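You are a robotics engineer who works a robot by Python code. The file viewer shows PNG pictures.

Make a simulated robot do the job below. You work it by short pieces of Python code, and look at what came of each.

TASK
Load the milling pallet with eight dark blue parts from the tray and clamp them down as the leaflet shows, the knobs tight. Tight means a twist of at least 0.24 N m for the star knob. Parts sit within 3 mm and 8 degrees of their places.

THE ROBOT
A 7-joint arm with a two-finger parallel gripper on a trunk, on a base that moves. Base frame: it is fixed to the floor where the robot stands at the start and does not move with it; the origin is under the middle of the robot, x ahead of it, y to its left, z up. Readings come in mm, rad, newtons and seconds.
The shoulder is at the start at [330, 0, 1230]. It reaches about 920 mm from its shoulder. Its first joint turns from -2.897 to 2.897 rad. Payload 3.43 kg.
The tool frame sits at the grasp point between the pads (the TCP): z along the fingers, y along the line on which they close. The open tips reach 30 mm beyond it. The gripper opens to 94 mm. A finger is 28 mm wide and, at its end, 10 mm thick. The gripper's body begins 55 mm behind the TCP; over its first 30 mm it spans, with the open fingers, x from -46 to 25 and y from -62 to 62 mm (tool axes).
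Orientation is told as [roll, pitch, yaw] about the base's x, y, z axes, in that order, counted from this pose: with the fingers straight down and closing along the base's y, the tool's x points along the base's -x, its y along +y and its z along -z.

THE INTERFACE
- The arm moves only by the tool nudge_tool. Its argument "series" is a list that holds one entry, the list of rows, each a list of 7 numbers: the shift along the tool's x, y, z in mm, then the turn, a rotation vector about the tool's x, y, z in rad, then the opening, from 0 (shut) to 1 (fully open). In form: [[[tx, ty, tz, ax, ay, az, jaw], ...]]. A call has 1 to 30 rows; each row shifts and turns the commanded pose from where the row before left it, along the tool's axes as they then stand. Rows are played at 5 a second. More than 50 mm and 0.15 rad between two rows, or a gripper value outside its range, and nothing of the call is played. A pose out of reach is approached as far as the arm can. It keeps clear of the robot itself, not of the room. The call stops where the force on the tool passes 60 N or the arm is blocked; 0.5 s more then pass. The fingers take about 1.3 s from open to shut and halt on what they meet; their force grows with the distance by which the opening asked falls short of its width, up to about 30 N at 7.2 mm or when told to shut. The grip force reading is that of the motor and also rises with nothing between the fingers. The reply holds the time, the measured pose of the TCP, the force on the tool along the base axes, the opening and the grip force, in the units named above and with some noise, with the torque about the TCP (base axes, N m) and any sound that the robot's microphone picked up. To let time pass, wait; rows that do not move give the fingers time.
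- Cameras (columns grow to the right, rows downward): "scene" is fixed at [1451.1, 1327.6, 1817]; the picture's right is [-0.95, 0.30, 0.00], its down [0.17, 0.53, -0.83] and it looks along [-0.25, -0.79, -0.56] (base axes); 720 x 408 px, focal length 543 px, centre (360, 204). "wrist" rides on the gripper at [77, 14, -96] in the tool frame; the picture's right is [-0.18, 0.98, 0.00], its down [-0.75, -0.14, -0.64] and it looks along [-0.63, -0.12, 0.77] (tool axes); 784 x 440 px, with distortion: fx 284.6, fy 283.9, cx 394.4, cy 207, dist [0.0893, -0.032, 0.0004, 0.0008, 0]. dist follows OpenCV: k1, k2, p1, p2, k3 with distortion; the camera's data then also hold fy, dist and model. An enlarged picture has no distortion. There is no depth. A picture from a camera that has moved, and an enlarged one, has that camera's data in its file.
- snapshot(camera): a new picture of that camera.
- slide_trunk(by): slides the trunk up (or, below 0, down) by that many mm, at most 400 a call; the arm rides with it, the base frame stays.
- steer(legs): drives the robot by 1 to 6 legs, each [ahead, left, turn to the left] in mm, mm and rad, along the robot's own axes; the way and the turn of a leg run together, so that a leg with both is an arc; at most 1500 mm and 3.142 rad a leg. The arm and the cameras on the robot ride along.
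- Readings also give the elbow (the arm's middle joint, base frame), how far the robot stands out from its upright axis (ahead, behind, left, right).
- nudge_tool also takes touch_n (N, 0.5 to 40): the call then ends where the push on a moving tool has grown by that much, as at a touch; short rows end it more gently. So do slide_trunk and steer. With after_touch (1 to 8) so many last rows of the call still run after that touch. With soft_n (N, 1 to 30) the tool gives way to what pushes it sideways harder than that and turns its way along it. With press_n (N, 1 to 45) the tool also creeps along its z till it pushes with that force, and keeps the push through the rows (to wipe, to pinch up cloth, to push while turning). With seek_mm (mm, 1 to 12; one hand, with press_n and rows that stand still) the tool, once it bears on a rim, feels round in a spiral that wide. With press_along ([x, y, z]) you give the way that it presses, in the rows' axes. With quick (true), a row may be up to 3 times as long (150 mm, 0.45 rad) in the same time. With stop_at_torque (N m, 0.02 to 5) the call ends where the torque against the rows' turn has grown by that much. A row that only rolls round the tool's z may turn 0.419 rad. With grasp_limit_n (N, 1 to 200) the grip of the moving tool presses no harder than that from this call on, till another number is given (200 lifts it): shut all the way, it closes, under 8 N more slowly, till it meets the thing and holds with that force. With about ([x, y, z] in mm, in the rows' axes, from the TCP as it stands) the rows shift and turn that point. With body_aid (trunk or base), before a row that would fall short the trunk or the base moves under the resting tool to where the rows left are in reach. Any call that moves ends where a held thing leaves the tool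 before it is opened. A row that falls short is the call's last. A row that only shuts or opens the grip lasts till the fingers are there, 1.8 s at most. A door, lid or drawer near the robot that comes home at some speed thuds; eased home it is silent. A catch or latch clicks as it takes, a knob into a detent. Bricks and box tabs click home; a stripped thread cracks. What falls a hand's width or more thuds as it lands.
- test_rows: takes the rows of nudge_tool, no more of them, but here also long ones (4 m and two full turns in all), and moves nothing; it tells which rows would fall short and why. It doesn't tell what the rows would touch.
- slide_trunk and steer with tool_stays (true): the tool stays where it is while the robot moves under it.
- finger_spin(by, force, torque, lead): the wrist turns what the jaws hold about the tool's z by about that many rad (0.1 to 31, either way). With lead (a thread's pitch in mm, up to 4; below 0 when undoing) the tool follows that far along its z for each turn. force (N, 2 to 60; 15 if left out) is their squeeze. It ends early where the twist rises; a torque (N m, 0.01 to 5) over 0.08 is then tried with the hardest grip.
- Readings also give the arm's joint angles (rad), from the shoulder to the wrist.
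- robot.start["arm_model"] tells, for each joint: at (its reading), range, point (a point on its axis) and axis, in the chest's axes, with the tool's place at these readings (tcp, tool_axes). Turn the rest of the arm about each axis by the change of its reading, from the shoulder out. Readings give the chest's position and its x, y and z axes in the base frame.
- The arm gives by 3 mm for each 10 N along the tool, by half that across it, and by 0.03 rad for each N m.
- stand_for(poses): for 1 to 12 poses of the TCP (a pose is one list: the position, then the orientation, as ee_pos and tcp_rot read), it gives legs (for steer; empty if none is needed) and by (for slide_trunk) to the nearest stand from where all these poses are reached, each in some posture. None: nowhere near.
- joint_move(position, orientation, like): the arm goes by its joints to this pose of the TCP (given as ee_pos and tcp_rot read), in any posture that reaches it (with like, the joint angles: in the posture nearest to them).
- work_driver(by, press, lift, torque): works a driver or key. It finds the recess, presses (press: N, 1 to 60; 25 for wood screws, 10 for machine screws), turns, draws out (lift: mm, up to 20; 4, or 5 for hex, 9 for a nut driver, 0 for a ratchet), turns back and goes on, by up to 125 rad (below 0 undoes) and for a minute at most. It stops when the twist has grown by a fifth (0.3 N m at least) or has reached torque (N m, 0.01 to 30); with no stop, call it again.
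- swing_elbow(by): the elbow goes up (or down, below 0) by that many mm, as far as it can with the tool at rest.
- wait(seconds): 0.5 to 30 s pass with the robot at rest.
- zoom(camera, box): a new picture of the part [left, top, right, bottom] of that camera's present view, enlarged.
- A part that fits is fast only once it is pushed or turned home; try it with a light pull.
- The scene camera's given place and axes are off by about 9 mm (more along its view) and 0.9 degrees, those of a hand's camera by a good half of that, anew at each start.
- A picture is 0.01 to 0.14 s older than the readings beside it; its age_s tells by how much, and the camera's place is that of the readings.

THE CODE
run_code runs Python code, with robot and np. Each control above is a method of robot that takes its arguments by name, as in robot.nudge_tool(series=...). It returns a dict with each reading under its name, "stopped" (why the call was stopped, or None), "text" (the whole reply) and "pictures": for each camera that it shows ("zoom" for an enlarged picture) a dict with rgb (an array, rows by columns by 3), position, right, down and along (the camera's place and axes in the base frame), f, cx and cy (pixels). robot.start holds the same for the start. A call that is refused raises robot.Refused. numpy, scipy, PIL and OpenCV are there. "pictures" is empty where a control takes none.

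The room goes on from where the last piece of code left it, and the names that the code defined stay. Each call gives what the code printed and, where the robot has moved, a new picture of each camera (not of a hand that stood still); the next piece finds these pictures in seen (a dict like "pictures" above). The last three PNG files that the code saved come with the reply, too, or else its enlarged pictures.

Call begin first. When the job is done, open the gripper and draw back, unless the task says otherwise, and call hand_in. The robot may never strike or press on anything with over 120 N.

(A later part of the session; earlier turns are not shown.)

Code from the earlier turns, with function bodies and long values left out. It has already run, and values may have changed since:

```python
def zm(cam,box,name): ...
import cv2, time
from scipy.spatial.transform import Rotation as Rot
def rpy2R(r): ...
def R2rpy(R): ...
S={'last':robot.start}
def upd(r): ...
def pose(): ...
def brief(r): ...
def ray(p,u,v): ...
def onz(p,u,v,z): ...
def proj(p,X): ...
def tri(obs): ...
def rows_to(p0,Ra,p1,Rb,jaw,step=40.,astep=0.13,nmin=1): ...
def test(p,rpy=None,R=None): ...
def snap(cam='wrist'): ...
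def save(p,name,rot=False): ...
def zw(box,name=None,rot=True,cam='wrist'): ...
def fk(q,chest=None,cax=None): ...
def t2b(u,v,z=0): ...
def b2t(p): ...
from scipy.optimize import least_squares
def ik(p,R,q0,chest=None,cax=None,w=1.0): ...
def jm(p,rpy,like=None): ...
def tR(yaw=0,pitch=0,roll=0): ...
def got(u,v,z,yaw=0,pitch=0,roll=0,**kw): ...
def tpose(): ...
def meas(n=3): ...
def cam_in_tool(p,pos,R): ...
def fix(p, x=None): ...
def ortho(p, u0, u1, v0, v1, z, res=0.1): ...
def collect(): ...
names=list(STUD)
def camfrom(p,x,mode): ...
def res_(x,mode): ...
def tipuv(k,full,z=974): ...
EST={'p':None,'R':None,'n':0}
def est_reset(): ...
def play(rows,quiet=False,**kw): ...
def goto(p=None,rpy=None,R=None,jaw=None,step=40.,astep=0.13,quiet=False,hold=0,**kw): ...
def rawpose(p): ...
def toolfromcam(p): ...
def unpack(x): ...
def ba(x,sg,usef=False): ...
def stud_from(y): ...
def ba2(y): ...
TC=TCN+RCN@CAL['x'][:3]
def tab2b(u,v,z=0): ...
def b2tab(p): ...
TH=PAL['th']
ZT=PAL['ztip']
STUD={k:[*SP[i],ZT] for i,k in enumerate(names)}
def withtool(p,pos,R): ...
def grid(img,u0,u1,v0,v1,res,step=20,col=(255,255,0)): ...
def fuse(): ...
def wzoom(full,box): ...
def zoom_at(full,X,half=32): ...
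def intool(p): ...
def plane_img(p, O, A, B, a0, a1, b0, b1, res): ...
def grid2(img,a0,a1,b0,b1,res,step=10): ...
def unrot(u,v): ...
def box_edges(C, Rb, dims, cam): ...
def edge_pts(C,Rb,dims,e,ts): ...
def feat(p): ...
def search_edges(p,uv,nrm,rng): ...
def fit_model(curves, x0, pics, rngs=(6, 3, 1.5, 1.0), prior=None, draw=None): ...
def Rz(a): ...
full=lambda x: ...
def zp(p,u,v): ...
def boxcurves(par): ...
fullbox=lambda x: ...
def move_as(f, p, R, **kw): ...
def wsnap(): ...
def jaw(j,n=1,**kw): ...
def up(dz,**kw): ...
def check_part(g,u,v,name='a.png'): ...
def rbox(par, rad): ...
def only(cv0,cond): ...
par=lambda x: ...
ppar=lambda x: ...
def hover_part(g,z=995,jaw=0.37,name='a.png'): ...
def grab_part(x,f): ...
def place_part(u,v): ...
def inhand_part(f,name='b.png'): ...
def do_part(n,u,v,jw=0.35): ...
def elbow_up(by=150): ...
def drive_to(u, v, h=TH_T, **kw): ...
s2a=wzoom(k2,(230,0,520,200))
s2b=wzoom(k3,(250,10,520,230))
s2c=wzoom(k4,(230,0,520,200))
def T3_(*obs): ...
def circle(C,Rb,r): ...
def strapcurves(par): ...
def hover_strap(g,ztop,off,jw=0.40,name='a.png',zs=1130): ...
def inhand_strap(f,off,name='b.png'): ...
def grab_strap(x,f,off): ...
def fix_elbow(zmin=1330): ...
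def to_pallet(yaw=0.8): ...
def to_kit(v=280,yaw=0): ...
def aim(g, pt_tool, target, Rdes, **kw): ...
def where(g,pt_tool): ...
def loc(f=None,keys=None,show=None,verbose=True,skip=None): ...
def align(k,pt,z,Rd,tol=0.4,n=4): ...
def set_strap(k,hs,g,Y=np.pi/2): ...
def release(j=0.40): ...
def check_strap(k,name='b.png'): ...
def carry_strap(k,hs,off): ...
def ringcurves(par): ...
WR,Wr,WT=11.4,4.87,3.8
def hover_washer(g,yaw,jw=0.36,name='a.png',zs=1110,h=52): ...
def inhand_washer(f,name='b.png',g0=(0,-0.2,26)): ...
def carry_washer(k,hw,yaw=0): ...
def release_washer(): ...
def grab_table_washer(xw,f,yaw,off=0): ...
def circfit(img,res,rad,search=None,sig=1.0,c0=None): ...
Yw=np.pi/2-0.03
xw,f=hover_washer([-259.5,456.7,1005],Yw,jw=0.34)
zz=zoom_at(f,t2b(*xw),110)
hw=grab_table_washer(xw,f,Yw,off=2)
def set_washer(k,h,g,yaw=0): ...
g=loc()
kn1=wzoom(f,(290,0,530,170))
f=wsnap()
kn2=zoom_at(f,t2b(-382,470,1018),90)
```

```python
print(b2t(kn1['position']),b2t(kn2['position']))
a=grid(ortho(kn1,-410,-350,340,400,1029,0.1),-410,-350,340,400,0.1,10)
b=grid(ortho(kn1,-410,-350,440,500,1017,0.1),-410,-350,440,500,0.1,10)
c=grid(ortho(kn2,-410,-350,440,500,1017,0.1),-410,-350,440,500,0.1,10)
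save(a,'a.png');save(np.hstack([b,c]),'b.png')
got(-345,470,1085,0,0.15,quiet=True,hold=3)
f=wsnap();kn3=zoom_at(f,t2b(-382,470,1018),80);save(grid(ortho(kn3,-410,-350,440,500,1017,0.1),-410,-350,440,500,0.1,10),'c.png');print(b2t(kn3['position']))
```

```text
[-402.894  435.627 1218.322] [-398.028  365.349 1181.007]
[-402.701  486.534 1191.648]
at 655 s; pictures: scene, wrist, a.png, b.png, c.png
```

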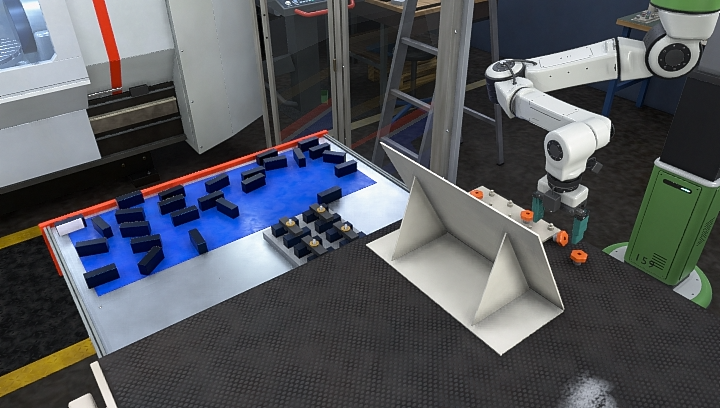

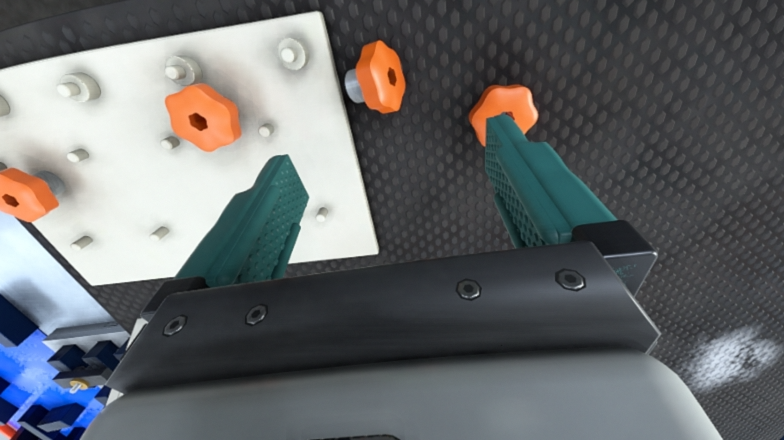

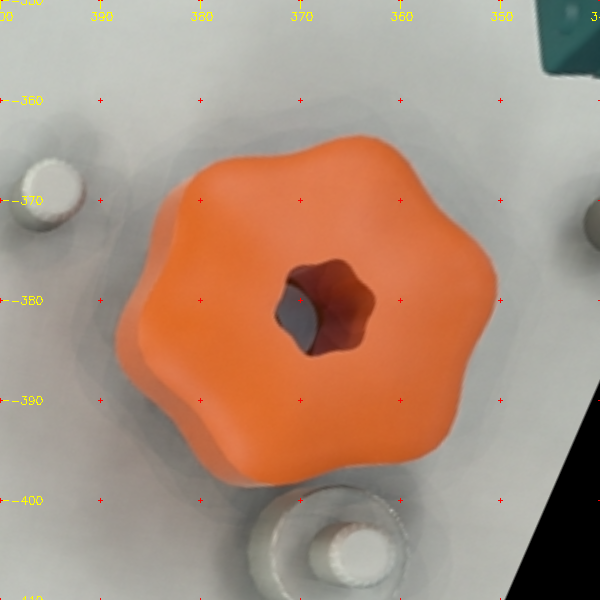

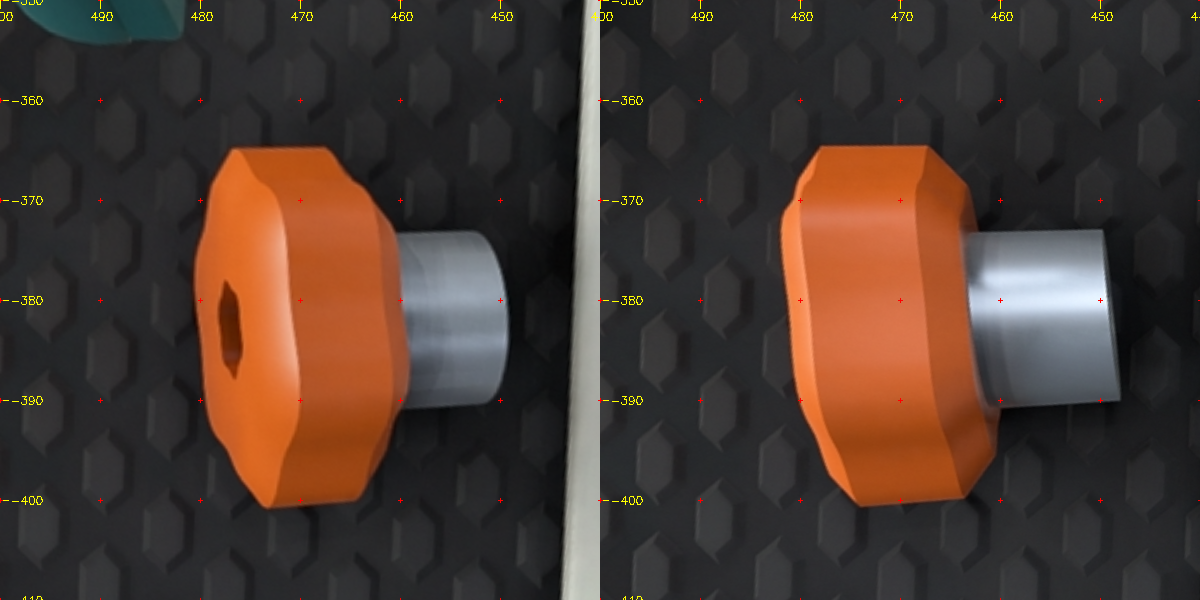

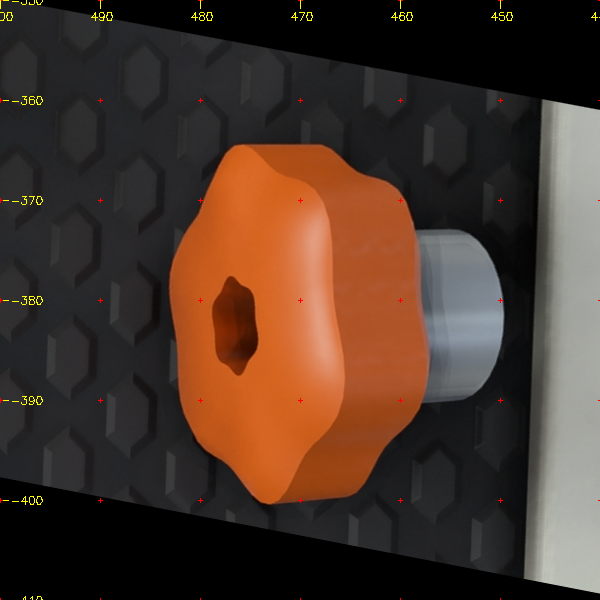

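```python
def star(C,Rb,ph,r0,a,b,ang):
    r=r0+a*np.cos(6*(ang-ph))+b*np.cos(12*(ang-ph))
    return C+r[:,None]*(np.cos(ang)[:,None]*Rb[:,0]+np.sin(ang)[:,None]*Rb[:,1])
KP=dict(r0=16.8,a=1.2,b=0.1,d1=2.5,d2=11.5,h0=4.5,ha=0.35)
def knobcurves(par,hub=False):
    # par(x)->(top centre, axes, sign of the way into the body, phase, shape)
    def cv(x,cam,keys):
        C,Rb,sg,ph,K=par(x);ax=sg*Rb[:,2]
        if keys is None:
            c=Rb.T@(cam-C);keys=np.arctan2(c[1],c[0])
        far=keys+np.pi+np.linspace(-1.35,1.35,40);near=keys+np.linspace(-1.15,1.15,34)
        return keys,[star(C+K['d1']*ax,Rb,ph,K['r0'],K['a'],K['b'],far),star(C+K['d2']*ax,Rb,ph,K['r0'],K['a'],K['b'],near),star(C,Rb,ph,K['h0'],K['ha'],0,np.linspace(0,2*np.pi,30,endpoint=False))]
    return cv
def knob_guess(p,u,v,zt,R_=None):
    o=ortho(p,u-28,u+28,v-28,v+28,zt,0.2).astype(int);m=(o[...,0]>o[...,2]*1.7+10)&(o[...,1]<o[...,0]*0.68)
    best=None
    for ph in np.linspace(0,np.pi/3,12,endpoint=False):
        try: x,i=fit_model(knobcurves(lambda x:(t2b(x[0],x[1],zt),Rz(TH),-1,x[2],KP)),[u,v,ph],[p],rngs=(2.5,1.2),prior=[9,9,0.1])
        except Exception as e: continue
        if best is None or i[1]<best[1][1]: best=(x,i)
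    return best
x,i=knob_guess(s2a,-354.9,225,1033.7);print(x,i)
names_k=['r0','a','b','d1','d2','h0','ha']
xx,i=fit_model(knobcurves(lambda x:(t2b(*x[:3]),Rz(TH),-1,x[3],dict(zip(names_k,x[4:])))),[x[0],x[1],1033.7,x[2]]+[KP[k] for k in names_k],[s2a,s2b,s2c],rngs=(1.5,1,.7,.5),prior=[9,9,3,1,2,1,1,2,2,1,1],draw='a.png');print(xx,i)
```

```text
[-354.527  224.761   -0.213] (104, 0.06)
[-354.78   224.867 1033.664   -0.21    16.749    1.133    0.02     2.047   11.096    4.562    0.264] (301, 0.15)
at 655 s; pictures: a.png
```

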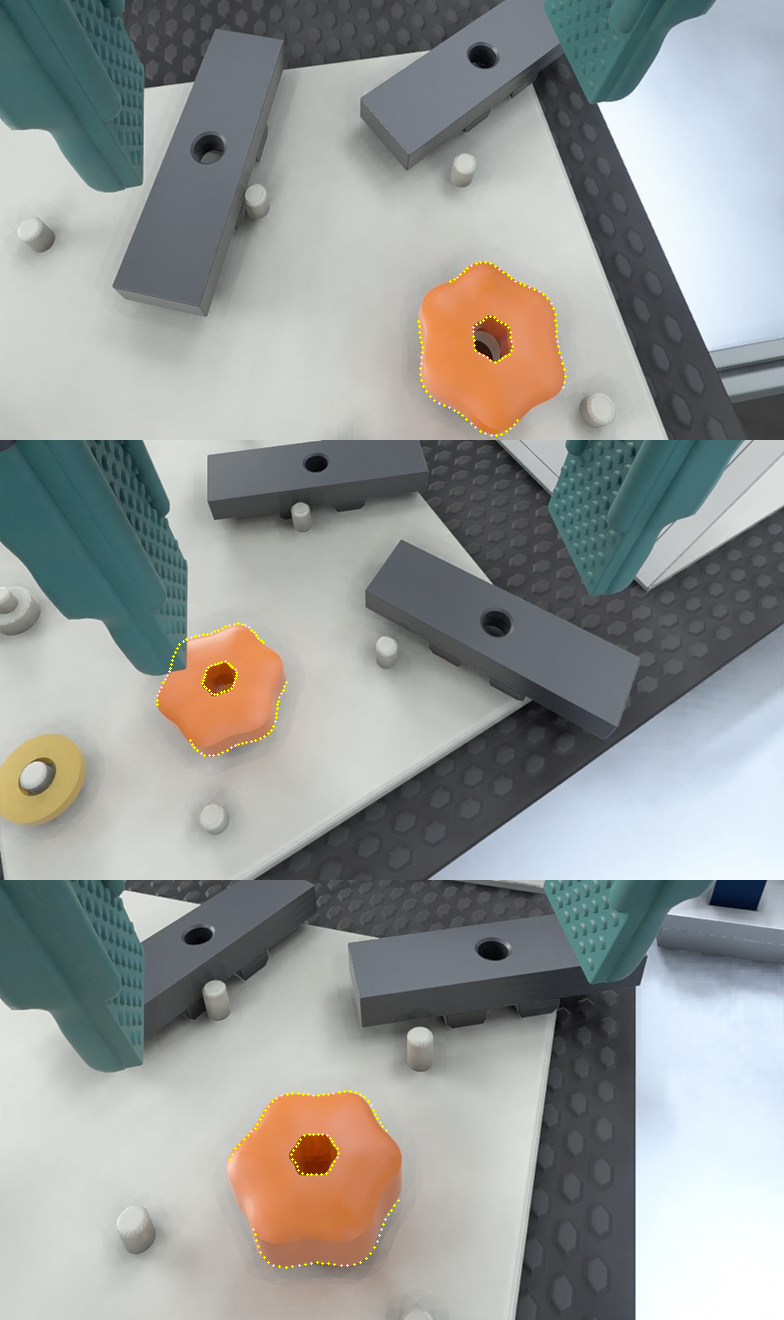

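```python
KP.update(r0=16.8,a=1.14,b=0.02,d1=2.05,d2=11.1,h0=4.56,ha=0.27);KH=26.0
def fit_knob(f,g,name='a.png',rngs=(2.5,1.5,.8,.5),pz=1.0):
    zz=zoom_at(f,t2b(g[0],g[1],g[2]-4),75)
    return fit_model(knobcurves(lambda x:(t2b(*x[:3]),Rz(TH),-1,x[3],KP)),g,[zz],rngs=rngs,prior=[9,9,pz,0.5],draw=name)
def hover_knob(g,jw=0.5,zs=1120):
    u,v,zt,ph=g
    got(u,v,zs,ph,jaw=jw,quiet=True)
    got(u,v,zt+45,ph,hold=2,quiet=True,step=15)
    f=wsnap();x,i=fit_knob(f,g);print('knob',x,i);return x,f
up(45,quiet=True)
xk,f=hover_knob([-354.8,224.9,1033.7,-0.21])
```

```text
knob [-355.225  225.986 1033.294   -0.217] (104, 0.02)
at 659 s; pictures: scene, wrist, a.png
```

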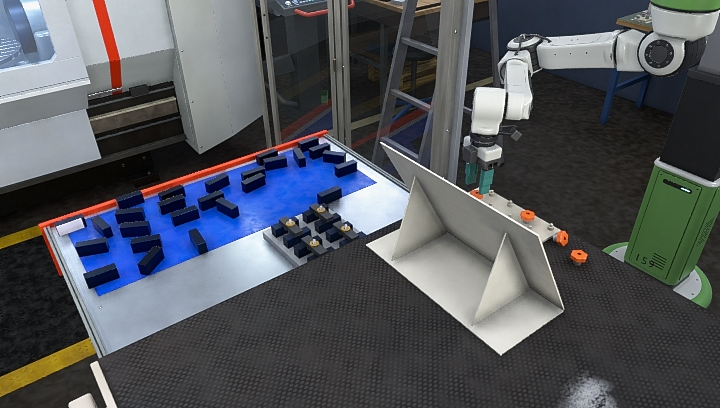

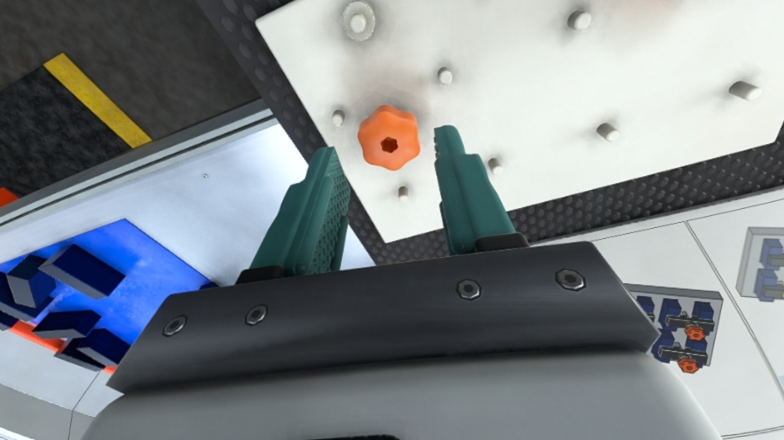

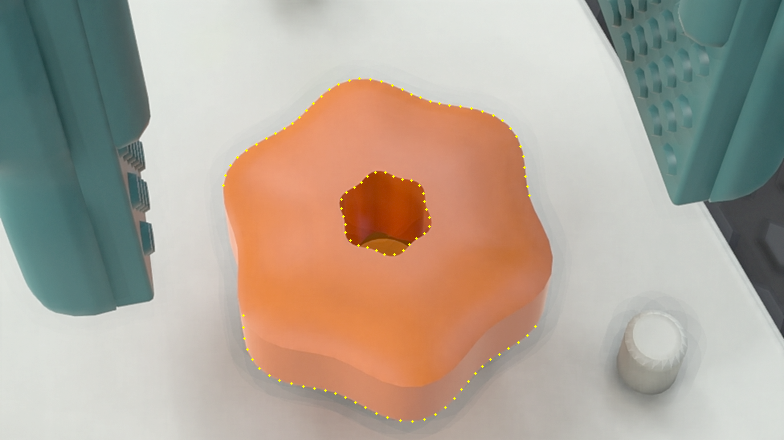

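```python
def inhand_knob(f,name='b.png',g0=(0,-0.15,17.5,0,0,0),pr=(5,1,2,.02,.05,.3)):
    zz=intool(wzoom(f,(305,100,475,225)))
    x,i=fit_model(knobcurves(lambda x:(np.array(x[:3]),Rot.from_rotvec([x[3],x[4],0]).as_matrix(),1,x[5],KP)),g0,[zz],rngs=(2,1,.6,.4),prior=pr,draw=name)
    print('in hand',x[:3],np.degrees(x[3:]),i);return x
def grab_knob(x,f,deep=12.5):
    u,v,zt,ph=x
    r=move_as(f,t2b(u,v,zt+30-deep+1),tR(ph),touch_n=4,step=4,quiet=True)
    if r['stopped']: raise RuntimeError('touched')
    jaw(S['jaw'],1,quiet=True)
    for it in range(3):
        f=wsnap();h=inhand_knob(f,g0=(0,0,31-deep,0,0,0),pr=(5,5,2,.002,.002,.3))
        if abs(h[0]-0.2)<0.3 and abs(h[1]+0.15)<0.6: break
        play([[0.75*(h[0]-0.2),0.75*(h[1]+0.15),0.3,0,0,float(h[5])*0.7,S['jaw']],[0,0,0,0,0,0,S['jaw']]],quiet=True)
    r=jaw(0,3)
    if not 29<r['width']<35: raise RuntimeError('odd width')
    up(15,step=4,quiet=True);up(55,hold=2,step=20,quiet=True)
    f=wsnap();return inhand_knob(f)
hk=grab_knob(xk,f)
```

```text
in hand [ 0.025 -0.275 19.15 ] [ 0.007 -0.011 -0.27 ] (104, 0.02)
t 662.1 pos [803.2, 258.2, 1052.4] rot [0.005, 0.003, 0.145] F [0.6, 0.0, 1.3] T [-0.01, 0.0, -0.02] w 30.3 gf 29.9 stop None
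    mean force: [0.21, 0.01, 0.32] | joints allow a turn about the tool's z of: [2.269, -4.014]
in hand [ 0.22  -0.334 19.018] [ 0.17  -0.406 -0.161] (93, 0.03)
at 664 s; pictures: scene, wrist, b.png
```

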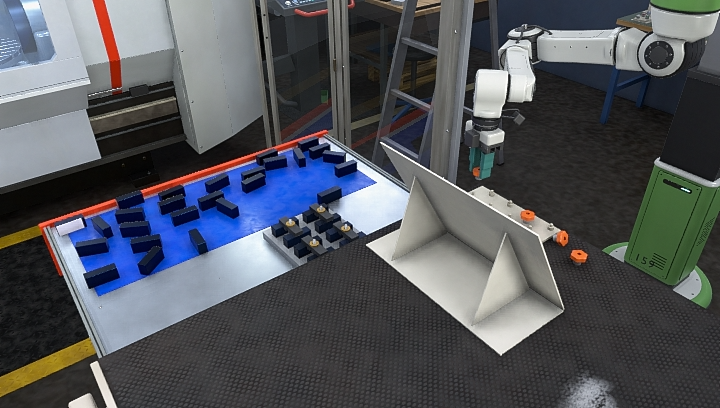

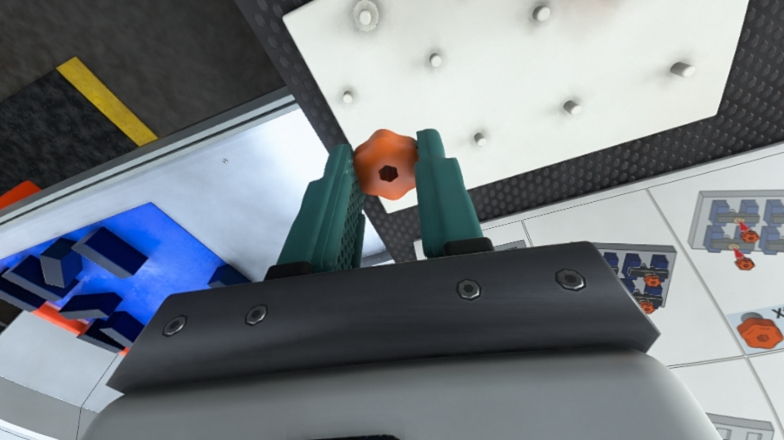

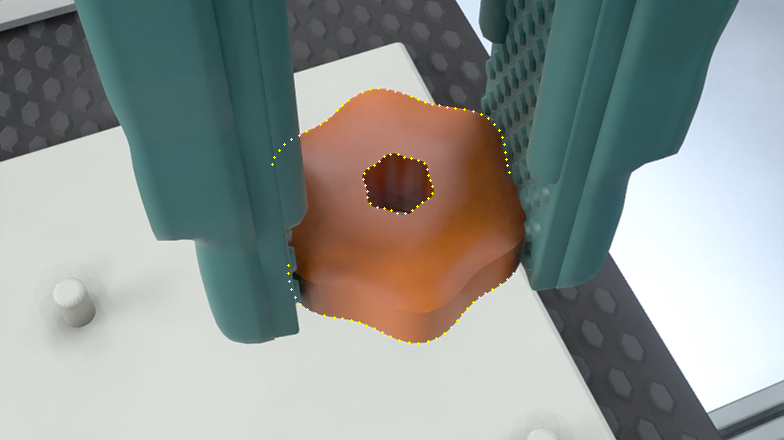

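```python
import re
FREE=set(names)
def loc(f=None,keys=None,show=None,verbose=True,skip=None):
    f=wsnap() if f is None else f
    obs=[];tiles=[]
    for k in [k for k in (keys or names) if k!=skip and k in FREE]:
        s=STUD[k];X=t2b(*s);u,v=proj(f,X)[0]
        if (X-f['position'])@f['along']<30 or not(12<u<772 and 10<v<285-(u-170)*0.125): continue
        d=np.linalg.norm(X-f['position']);zz=zoom_at(f,X,max(30,min(70,7000/d)))
        o=ortho(zz,s[0]-8,s[0]+8,s[1]-8,s[1]+8,s[2],0.1)
        sc_,x,y,rr=circfit(o,0.1,2.9,search=2.8)
        c=o[int(y)-17:int(y)+18,int(x)-17:int(x)+18].reshape(-1,3).astype(float)
        ok=sc_>1.2 and abs(rr-2.95)<0.12 and (c[:,1]<c[:,0]*1.25+4).mean()>0.97 and c.mean()>40 and (c[:,0]<c[:,2]*1.3).mean()>0.7
        o=o.copy();cv2.circle(o,(int(x),int(y)),int(rr/.1),(255,255,0) if ok else (255,0,0),1);cv2.putText(o,'%s %.2f %.2f'%(k,sc_,rr),(2,12),0,0.4,(255,255,0));tiles.append(o[:160,:160])
        if ok:
            _,dr=ray(zz,*proj(zz,t2b(s[0]+8-(y+.5)*.1,s[1]+8-(x+.5)*.1,s[2]))[0]);obs.append((X,f['T'][1].T@dr,k))
    p0,Ra=f['T']
    def solve(obs):
        def fn(x):
            p=p0+x[:3];R=Rot.from_rotvec(x[3:]).as_matrix()@Ra;o=p+R@TC;out=[x[:3]/0.5,x[3:]/0.0008]
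            for X,d,_ in obs:
                d=R@d;out.append(((X-o)-d*(d@(X-o)))/0.05)
            return np.concatenate(out)
        return least_squares(fn,np.zeros(6),x_scale=[1,1,1,.002,.002,.002])
    s=solve(obs)
    while np.linalg.norm(s.fun)>5.5 and obs:
        c=[(solve(obs[:i]+obs[i+1:]),i) for i in range(len(obs))];s,i=min(c,key=lambda a:a[0].cost);obs.pop(i)
    g=withtool(f,p0+s.x[:3],Rot.from_rotvec(s.x[3:]).as_matrix()@Ra);g['nstud']=len(obs);g['used']=[o[2] for o in obs]
    if verbose:
        e=R2rpy(g['T'][1]);print('loc',g['used'],'shift',s.x[:3],'chi',round(float(np.linalg.norm(s.fun)),1),'tool',b2t(g['T'][0]),'ypr',np.array([e[2]-TH,e[1],e[0]])*1000)
    if show and tiles: save(np.hstack(tiles),show)
    return g
to_pallet(1.0)
got(50,56,1085,2.0,quiet=True)
r=got(50,56,1075,3.0);print(r['joint angles'],b2t(r['elbow']))
got(50,56,1050,3.0,quiet=True,hold=2,step=10)
g=loc(show='a.png');h2=inhand_knob(g)
```

```text
base(table) [-597.665 -169.277    0.   ] 0.332 tcp [-339.291  -68.486 1178.3  ] None
base(table) [-400.66  -173.094    0.   ] 0.34 tcp [-141.996  -73.394 1179.4  ] None
t 676.2 pos [1243.0, 244.3, 1075.4] rot [0.002, -0.003, -2.924] F [-0.1, -0.5, 0.4] T [0.0, 0.0, -0.04] w 30.3 gf 30.1 stop None
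    joints allow a turn about the tool's z of: [5.236, -1.047]
[0.552, 1.436, -1.745, 1.613, 1.428, -1.407, -1.941] [-201.581 -175.785 1339.4  ]
loc ['NR', 'FR', 'FL'] shift [ 0.088 -0.123 -0.466] chi 3.8 tool [  49.74    55.55  1049.344] ypr [-3281.425    -1.348     2.472]
in hand [ 0.448 -0.281 18.598] [ 0.133 -0.765  0.188] (90, 0.05)
at 677 s; pictures: scene, wrist, a.png, b.png
```

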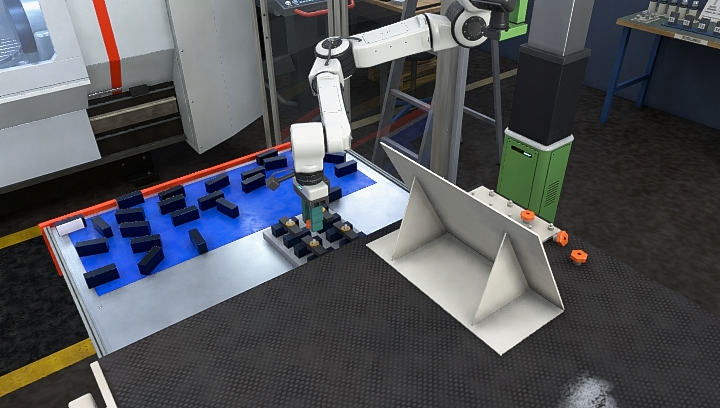

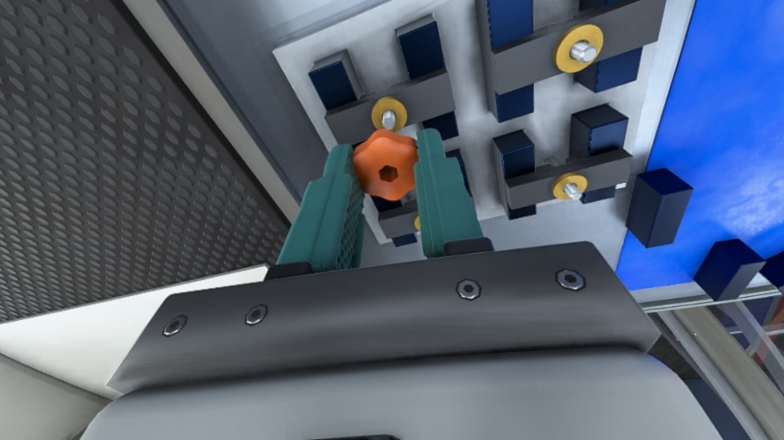

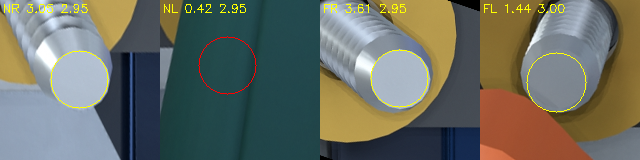

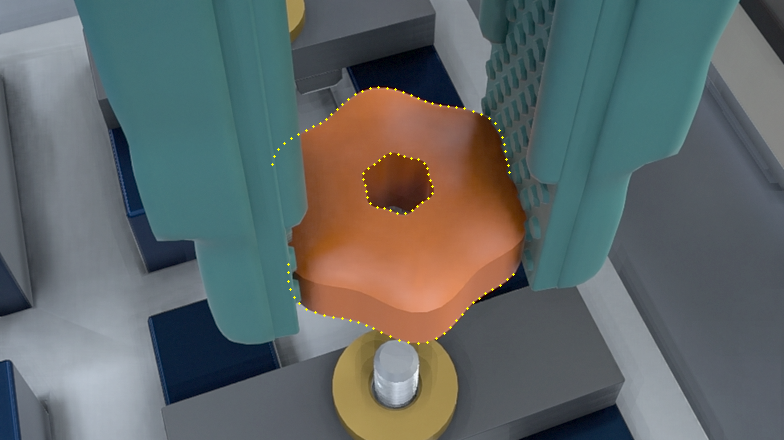

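```python
def knob_to_stud(k,hk,g,yaw):
    s=STUD[k];pt=np.array([hk[0]-0.2,hk[1]+0.05,hk[2]+KH]);Rd=tR(yaw)
    aim(g,pt,[s[0],s[1],ZT+14],Rd,step=8,quiet=True,hold=1)
    aim(g,pt,[s[0],s[1],ZT+2.5],Rd,step=5,quiet=True,hold=2)
    for i in range(5):
        g=loc(skip=k,show='a.png');e=where(g,pt)-[s[0],s[1],ZT];print('  off',e)
        if g['nstud']<1 or np.linalg.norm(e[:2])<0.35: break
        move_as(g,g['T'][0]-(t2b(e[0],e[1])-t2b(0,0))*0.7,g['T'][1],quiet=True,hold=1)
    r=goto(EST['p']+[0,0,-9],step=0.7,touch_n=3,quiet=True)
    g=loc(skip=k);e=where(g,pt)-[s[0],s[1],ZT];print('hub at touch',e,r['wrist_force'])
    return pt,g
pt,g=knob_to_stud('FL',(hk+h2)/2,g,3.0)
save(zw([590,130,400,300][:0] or [270,190,360,260],None,cam='scene'),'b.png')
```

```text
loc ['NR', 'FR'] shift [ 0.23  -0.863 -0.549] chi 2.3 tool [  49.539   55.249 1022.229] ypr [-3280.555     2.141    -5.471]
  off [-0.164 -0.285  2.529]
t 682.8 pos [1242.2, 244.1, 1014.3] rot [-0.005, 0.002, -2.916] F [-1.4, 1.4, 0.6] T [-0.02, -0.02, 0.05] w 30.3 gf 30.1 stop stopped in row 13: the force on the tool changed by as much as was asked; the commanded pose now lies on the row's line, as far along as the tool got
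    joints allow a turn about the tool's z of: [6.109, -1.047] | stopped in row 13: the force on the tool changed by as much as was asked; the commanded pose now lies on the row's line, as far along as the tool got
loc ['FR'] shift [-0.044  0.062 -0.037] chi 0.2 tool [  49.626   55.674 1013.88 ] ypr [-3279.487     2.217    -5.344]
hub at touch [-0.074  0.133 -5.82 ] [-1.4, 1.4, 0.6]
at 683 s; pictures: scene, wrist, a.png, b.png
```

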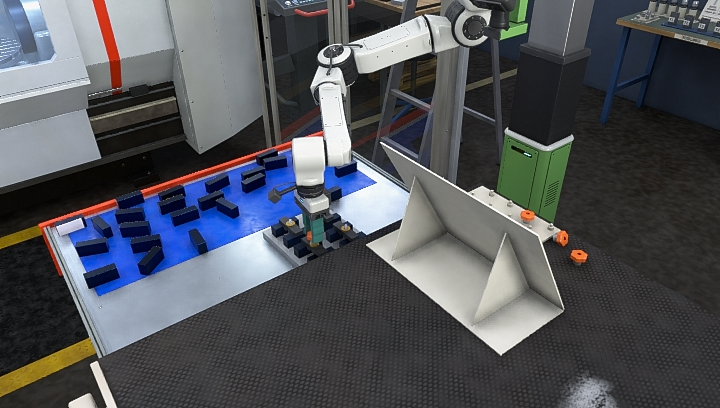

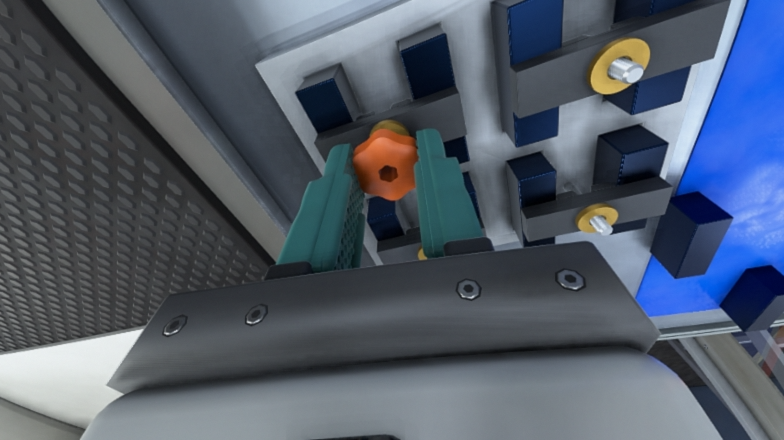

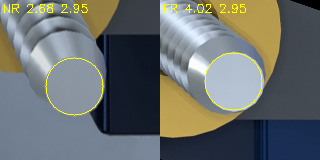

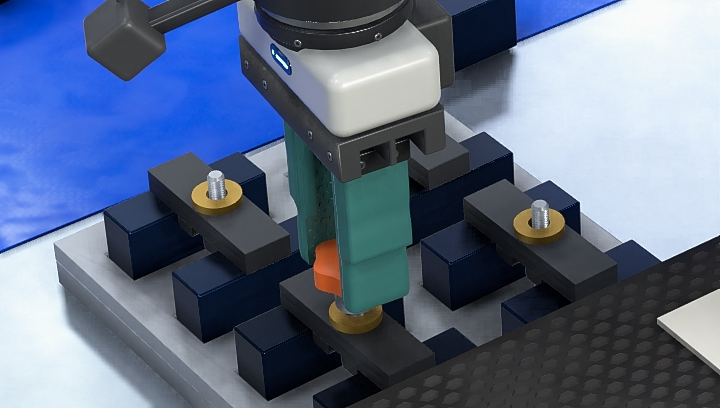

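```python
def turn(ang,step=0.2,lead=0,quiet=False,**kw):
    n=int(np.ceil(abs(ang)/step));a=ang/n
    return play([[0,0,lead*a/(2*np.pi),0,0,a,float(S['jaw'])]]*n,quiet=quiet,**kw)
def ztool(k=None):
    g=loc(skip=k,verbose=False);return b2t(g['T'][0]),g['used']
for i in range(3):
    r=turn(1.6,0.16,press_n=4,stop_at_torque=0.15)
    print('   ',ztool('FL'),r['joint angles'][6])
    if r['stopped']: break
```

```text
t 685.2 pos [1242.4, 244.6, 1014.0] rot [-0.002, 0.002, 1.763] F [-3.2, 0.6, 5.7] T [0.01, 0.02, 0.03] w 30.3 gf 29.5 stop None
    joints allow a turn about the tool's z of: [4.538, -2.618]
    (array([  49.468,   54.861, 1012.93 ]), ['NL']) -0.428
t 687.6 pos [1243.5, 244.5, 1014.0] rot [-0.001, -0.001, 0.159] F [0.8, 2.5, 3.3] T [-0.36, 0.1, 0.03] w 30.3 gf 30.1 stop None
    joints allow a turn about the tool's z of: [2.793, -4.189]
    (array([  51.508,   56.692, 1013.924]), ['FR']) 1.059
t 690.1 pos [1243.4, 244.3, 1013.6] rot [0.0, 0.001, -1.441] F [-3.1, 0.2, 3.4] T [0.08, 0.02, 0.0] w 30.3 gf 30.4 stop None
    joints allow a turn about the tool's z of: [1.222, -5.76]
    (array([  50.54 ,   54.967, 1013.324]), ['NL']) 2.471
at 690 s; pictures: scene, wrist, 1071_zoom.png, 1072_zoom.png, 1075_zoom.png
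```

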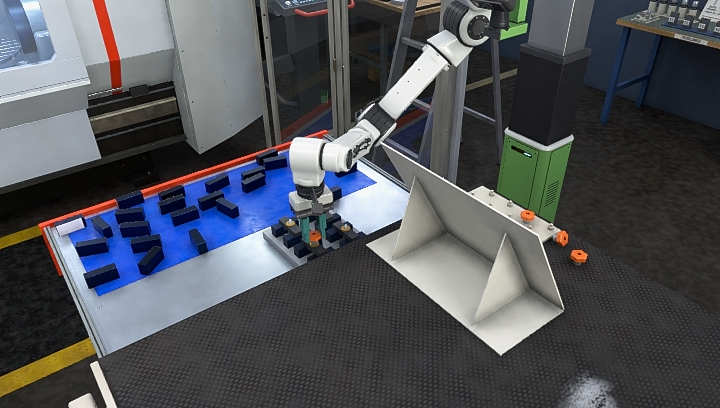

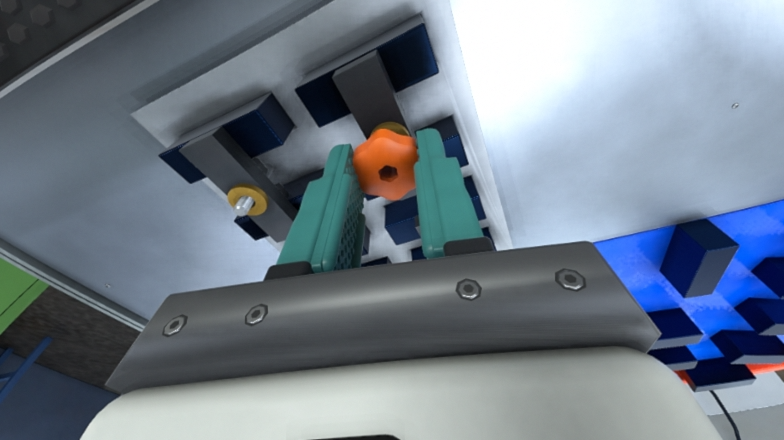

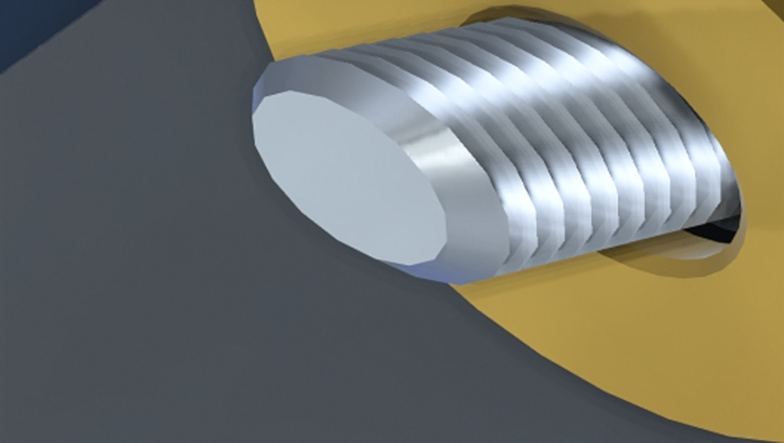

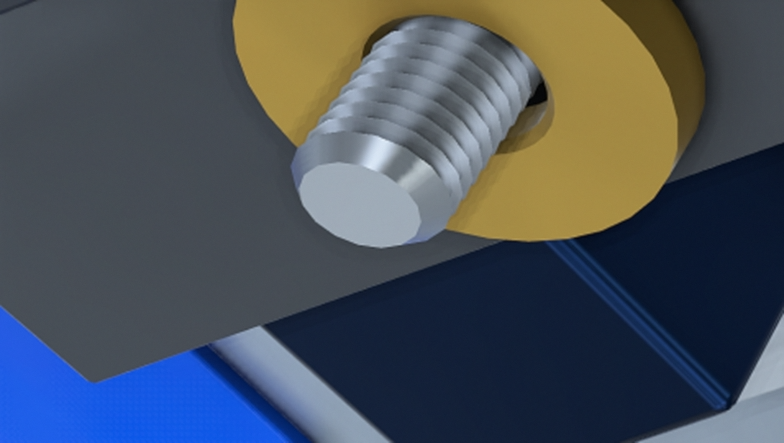

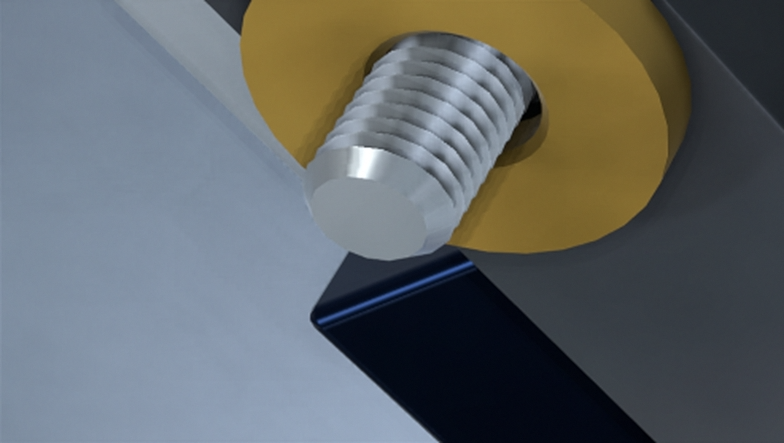

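```python
print(b2t(S['last']['elbow']),S['last']['joint angles'])
f=wsnap();print(inhand_knob(f))
r=goto(EST['p']+[0,0,4.0],step=0.5,touch_n=7)
r=jaw(0,3)
```

```text
[-259.198  -74.836 1146.1  ] [0.34, 0.778, -0.976, 1.442, 0.658, -1.876, 2.471]
in hand [ 0.34  -0.34  18.774] [-0.325 -0.38  -0.275] (90, 0.04)
[ 0.34  -0.34  18.774 -0.006 -0.007 -0.005]
t 692.5 pos [1243.4, 244.3, 1013.6] rot [0.0, 0.001, -1.443] F [-0.6, -0.4, -3.0] T [-0.03, 0.06, -0.07] w 30.3 gf 30.1 stop stopped in row 8: the force on the tool changed by as much as was asked; the commanded pose now lies on the row's line, as far along as the tool got
    joints allow a turn about the tool's z of: [1.222, -5.76] | stopped in row 8: the force on the tool changed by as much as was asked; the commanded pose now lies on the row's line, as far along as the tool got
t 693.2 pos [1243.4, 244.3, 1013.6] rot [0.0, 0.001, -1.441] F [-1.3, -0.7, -2.2] T [-0.01, 0.01, -0.03] w 30.3 gf 30.0 stop None
    mean force: [-1.56, -1.05, -1.83] | joints allow a turn about the tool's z of: [1.222, -5.76]
at 693 s; pictures: scene, wrist, b.png
```

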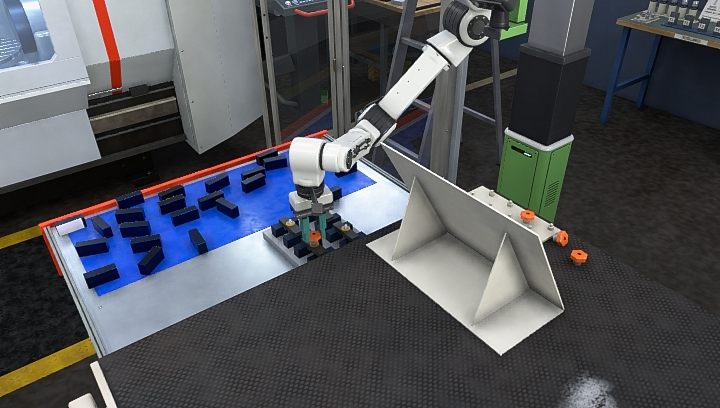

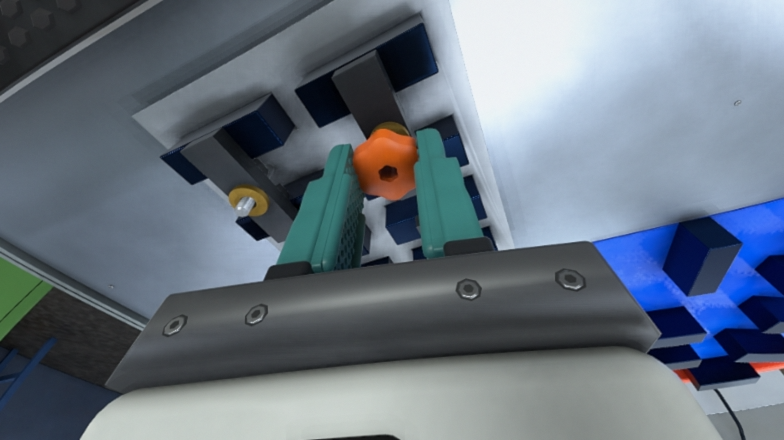

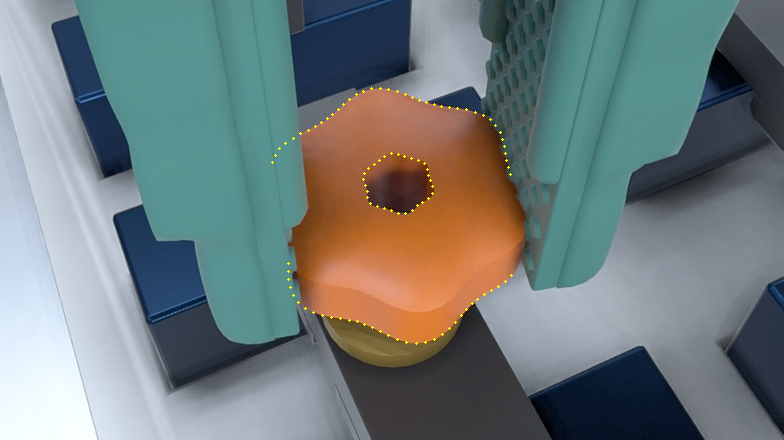

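```python
def yaw_now():
    # unwrapped yaw (pallet frame), told apart by the last joint
    y=tpose()[1][0];q7=S['last']['joint angles'][6]
    return y+2*np.pi*np.round(((1.05-q7)-y)/(2*np.pi))
def go_yaw(k,z,yaw,**kw):
    s=STUD[k];y0=yaw_now();n=int(np.ceil(abs(yaw-y0)/2.0)) or 1
    for j in range(1,n+1): r=got(s[0],s[1],z,y0+(yaw-y0)*j/n,quiet=True,astep=0.14,**kw)
    return r
def centre_on_knob(depth=18.0,name=None,g0=None):
    for it in range(4):
        f=wsnap();h=inhand_knob(f,name=name,g0=(0,0,depth,0,0,0) if g0 is None else g0,pr=(5,5,3,.002,.002,.3));g0=None
        ph=(h[5]+np.pi/6)%(np.pi/3)-np.pi/6
        if abs(h[0]-0.25)<0.45 and abs(h[1]+0.25)<0.45 and abs(ph)<0.03 and abs(h[2]-depth)<1.3: break
        play([[0.8*(h[0]-0.25),0.8*(h[1]+0.25),0.8*(h[2]-depth),0,0,float(np.clip(ph,-.14,.14)),S['jaw']],[0,0,0,0,0,0,S['jaw']]],quiet=True)
    return h,f
def regrip(k,back=np.pi,zmin=1290):
    z=EST['p'][2];y=yaw_now()
    jaw(0.49,2,quiet=True);go_yaw(k,z,y+back);fix_elbow(zmin);jaw(0.49,2,quiet=True)
    h,f=centre_on_knob(name='b.png')
    g=loc(f,skip=k,verbose=False);top=where(g,h[:3]);print('knob top',top,g['used'],'yaw',round(yaw_now(),2),'elbow',b2t(S['last']['elbow']))
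    r=jaw(0,3,quiet=True);print('grip',r['width'],r['mean force'],r['ft_torque']);return top
print(yaw_now())
top=regrip('FL',back=5*np.pi/3)
```

```text
-1.8052473618868037
elbow [-177.938 -139.315 1386.5  ]
in hand [-0.084 -0.475 18.729] [-0.016 -0.001  0.224] (104, 0.04)
knob top [ 50.462  56.342 994.618] ['FR'] yaw 3.43 elbow [-177.938 -139.315 1386.5  ]
grip 30.4 [-0.81, 0.12, 0.39] [0.01, 0.03, -0.03]
at 707 s; pictures: scene, wrist, b.png
```

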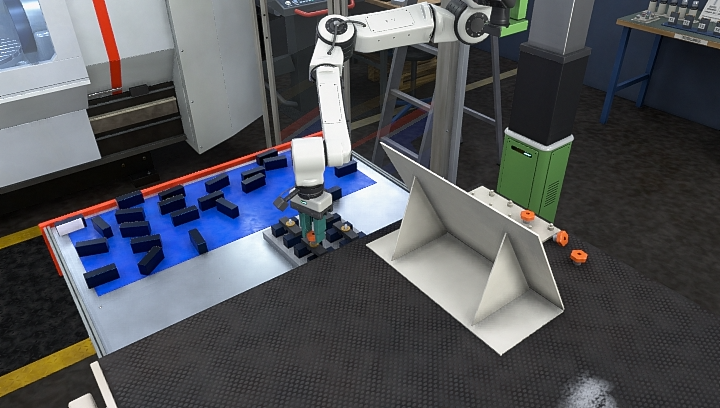

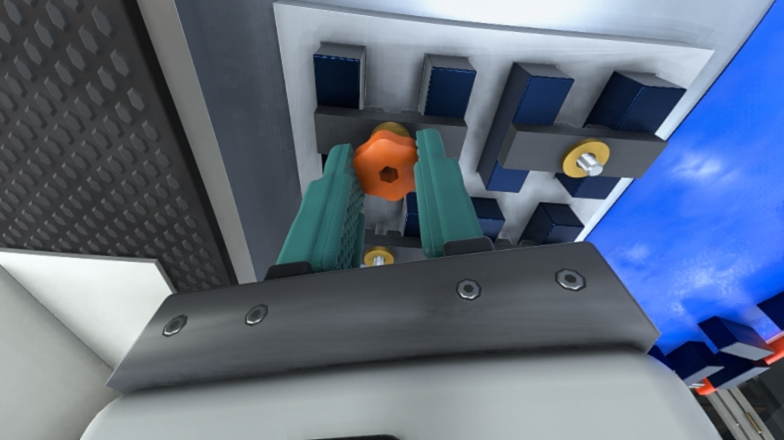

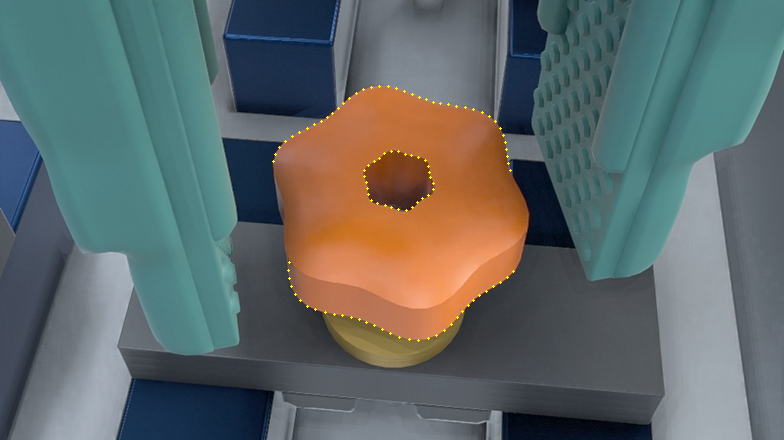

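```python
def stroke(step=0.12,ang=np.pi,tq=0.12):
    r=turn(ang,step,lead=1.25,stop_at_torque=tq,quiet=True)
    print('stroke end yaw',round(yaw_now(),2),'F',r['wrist_force'],'T',r['ft_torque'],'w',r['width'],'elbow z',r['elbow'][2]);return r
for i in range(3):
    r=stroke()
    if r['stopped']: break
    top=regrip('FL')
```

```text
stroke end yaw 0.28 F [-4.0, 0.5, -0.6] T [-0.02, 0.07, 0.04] w 30.4 elbow z 1403.4
in hand [-0.63  -0.69  18.994] [-0.005  0.003 -0.143] (104, 0.04)
in hand [-0.367  0.009 18.649] [-0.006  0.002 -0.193] (104, 0.04)
in hand [ 0.683 -0.078 18.045] [-0.006  0.005  0.348] (104, 0.03)
knob top [ 49.897  55.698 993.008] ['FR'] yaw 3.43 elbow [-179.447 -141.308 1382.7  ]
grip 30.4 [-0.41, -0.38, -0.11] [0.01, -0.02, 0.0]
stroke end yaw 0.29 F [4.7, 4.6, -3.1] T [-0.04, 0.0, 0.04] w 30.4 elbow z 1407.4
in hand [ 0.647 -0.93  19.392] [-0.009  0.01   0.131] (104, 0.04)
in hand [-0.148  0.028 18.457] [-0.013  0.008  0.092] (104, 0.04)
knob top [ 49.75   55.756 992.439] ['FR'] yaw 3.43 elbow [-176.793 -135.47  1391.9  ]
grip 30.4 [0.92, 0.54, -0.12] [0.02, 0.03, 0.03]
stroke end yaw 0.28 F [-0.2, -0.3, 0.2] T [0.03, -0.01, 0.02] w 30.4 elbow z 1402.8
in hand [-0.455 -0.276 18.589] [-0.009  0.002  0.001] (104, 0.04)
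in hand [ 0.838  0.096 18.079] [-0.01   0.005  0.016] (104, 0.04)
in hand [ 0.542 -0.269 18.037] [-0.01   0.004 -0.029] (104, 0.04)
knob top [ 50.053  55.809 992.011] ['FR'] yaw 3.42 elbow [-175.859 -135.827 1385.4  ]
grip 30.7 [-0.27, -0.02, 0.05] [-0.01, -0.01, 0.0]
at 757 s; pictures: scene, wrist, b.png
```

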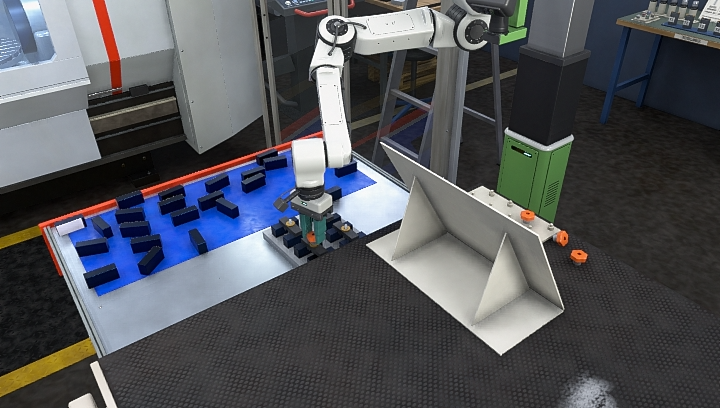

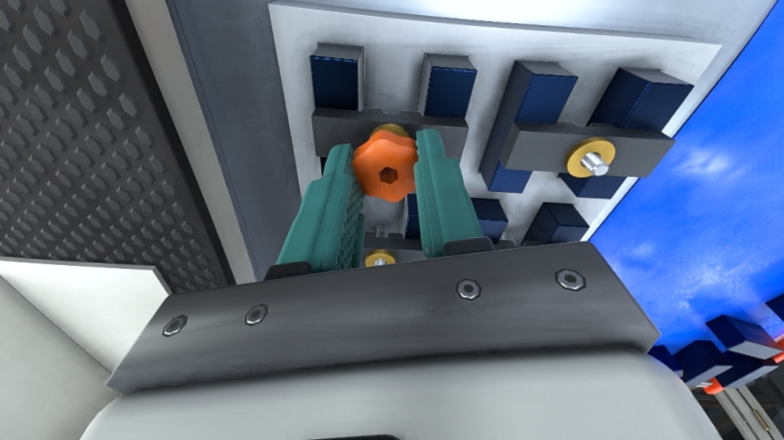

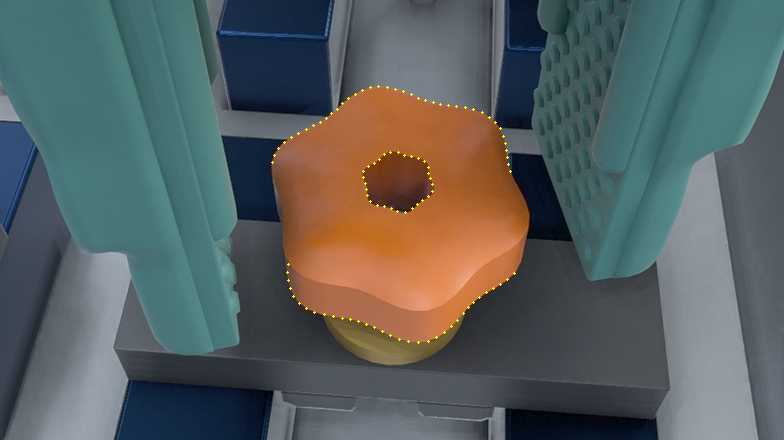

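```python
for i in range(4):
    r=stroke(step=0.05,tq=0.10)
    if r['stopped']: break
    top=regrip('FL')
for i in range(3):
    r=upd(robot.wait(seconds=0.5));print(r['ft_torque'],r['mean force'],r['tcp_rot'],r['width'])
```

```text
stroke end yaw 0.28 F [-0.5, -0.6, -0.7] T [-0.01, -0.02, 0.05] w 30.7 elbow z 1407.0
in hand [ 0.418 -0.555 19.006] [-0.009  0.001 -0.213] (104, 0.04)
knob top [ 50.456  56.462 992.373] ['FR'] yaw 3.41 elbow [-177.309 -135.702 1393.6  ]
grip 30.4 [-0.71, 0.22, -0.06] [-0.01, 0.01, -0.05]
stroke end yaw 0.27 F [-1.4, -1.1, 0.2] T [0.01, -0.03, 0.03] w 30.4 elbow z 1403.3
in hand [-0.11   0.1   19.653] [-0.009  0.009 -0.232] (104, 0.04)
in hand [ 0.453 -0.537 18.88 ] [-0.005  0.009 -0.23 ] (104, 0.04)
knob top [ 49.933  55.578 990.377] ['FR'] yaw 3.4 elbow [-177.63 -138.79 1389.4 ]
grip 30.5 [-0.73, 0.02, 0.71] [-0.04, 0.01, 0.01]
stroke end yaw 0.27 F [-0.8, 0.0, 1.3] T [0.0, -0.01, 0.05] w 30.5 elbow z 1402.4
in hand [ 0.578 -0.63  18.155] [-0.007  0.009 -0.181] (104, 0.04)
knob top [ 50.204  56.158 990.649] ['FR'] yaw 3.4 elbow [-176.05  -134.362 1389.7  ]
grip 30.4 [-0.72, 0.07, -0.05] [0.03, 0.01, 0.01]
t 829.5 pos [1243.2, 243.5, 1009.0] rot [-0.001, -0.004, -3.043] F [-1.0, 1.6, -0.7] T [0.0, -0.04, -0.04] w 30.4 gf 29.8 stop stopped in row 12: the torque grew by the amount asked; the commanded pose is now the measured one
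    joints allow a turn about the tool's z of: [4.887, -1.047] | stopped in row 12: the torque grew by the amount asked; the commanded pose is now the measured one
stroke end yaw 2.88 F [-1.0, 1.6, -0.7] T [0.0, -0.04, -0.04] w 30.4 elbow z 1387.9
[-0.01, -0.05, -0.04] [-0.99, 0.16, -0.1] [-0.002, -0.003, -3.041] 30.4
[-0.03, 0.0, -0.07] [-1.38, -0.17, 0.55] [-0.002, -0.003, -3.041] 30.4
[0.02, 0.01, -0.02] [-1.1, -0.54, -0.11] [-0.002, -0.003, -3.041] 30.4
at 831 s; pictures: scene, wrist, b.png
```

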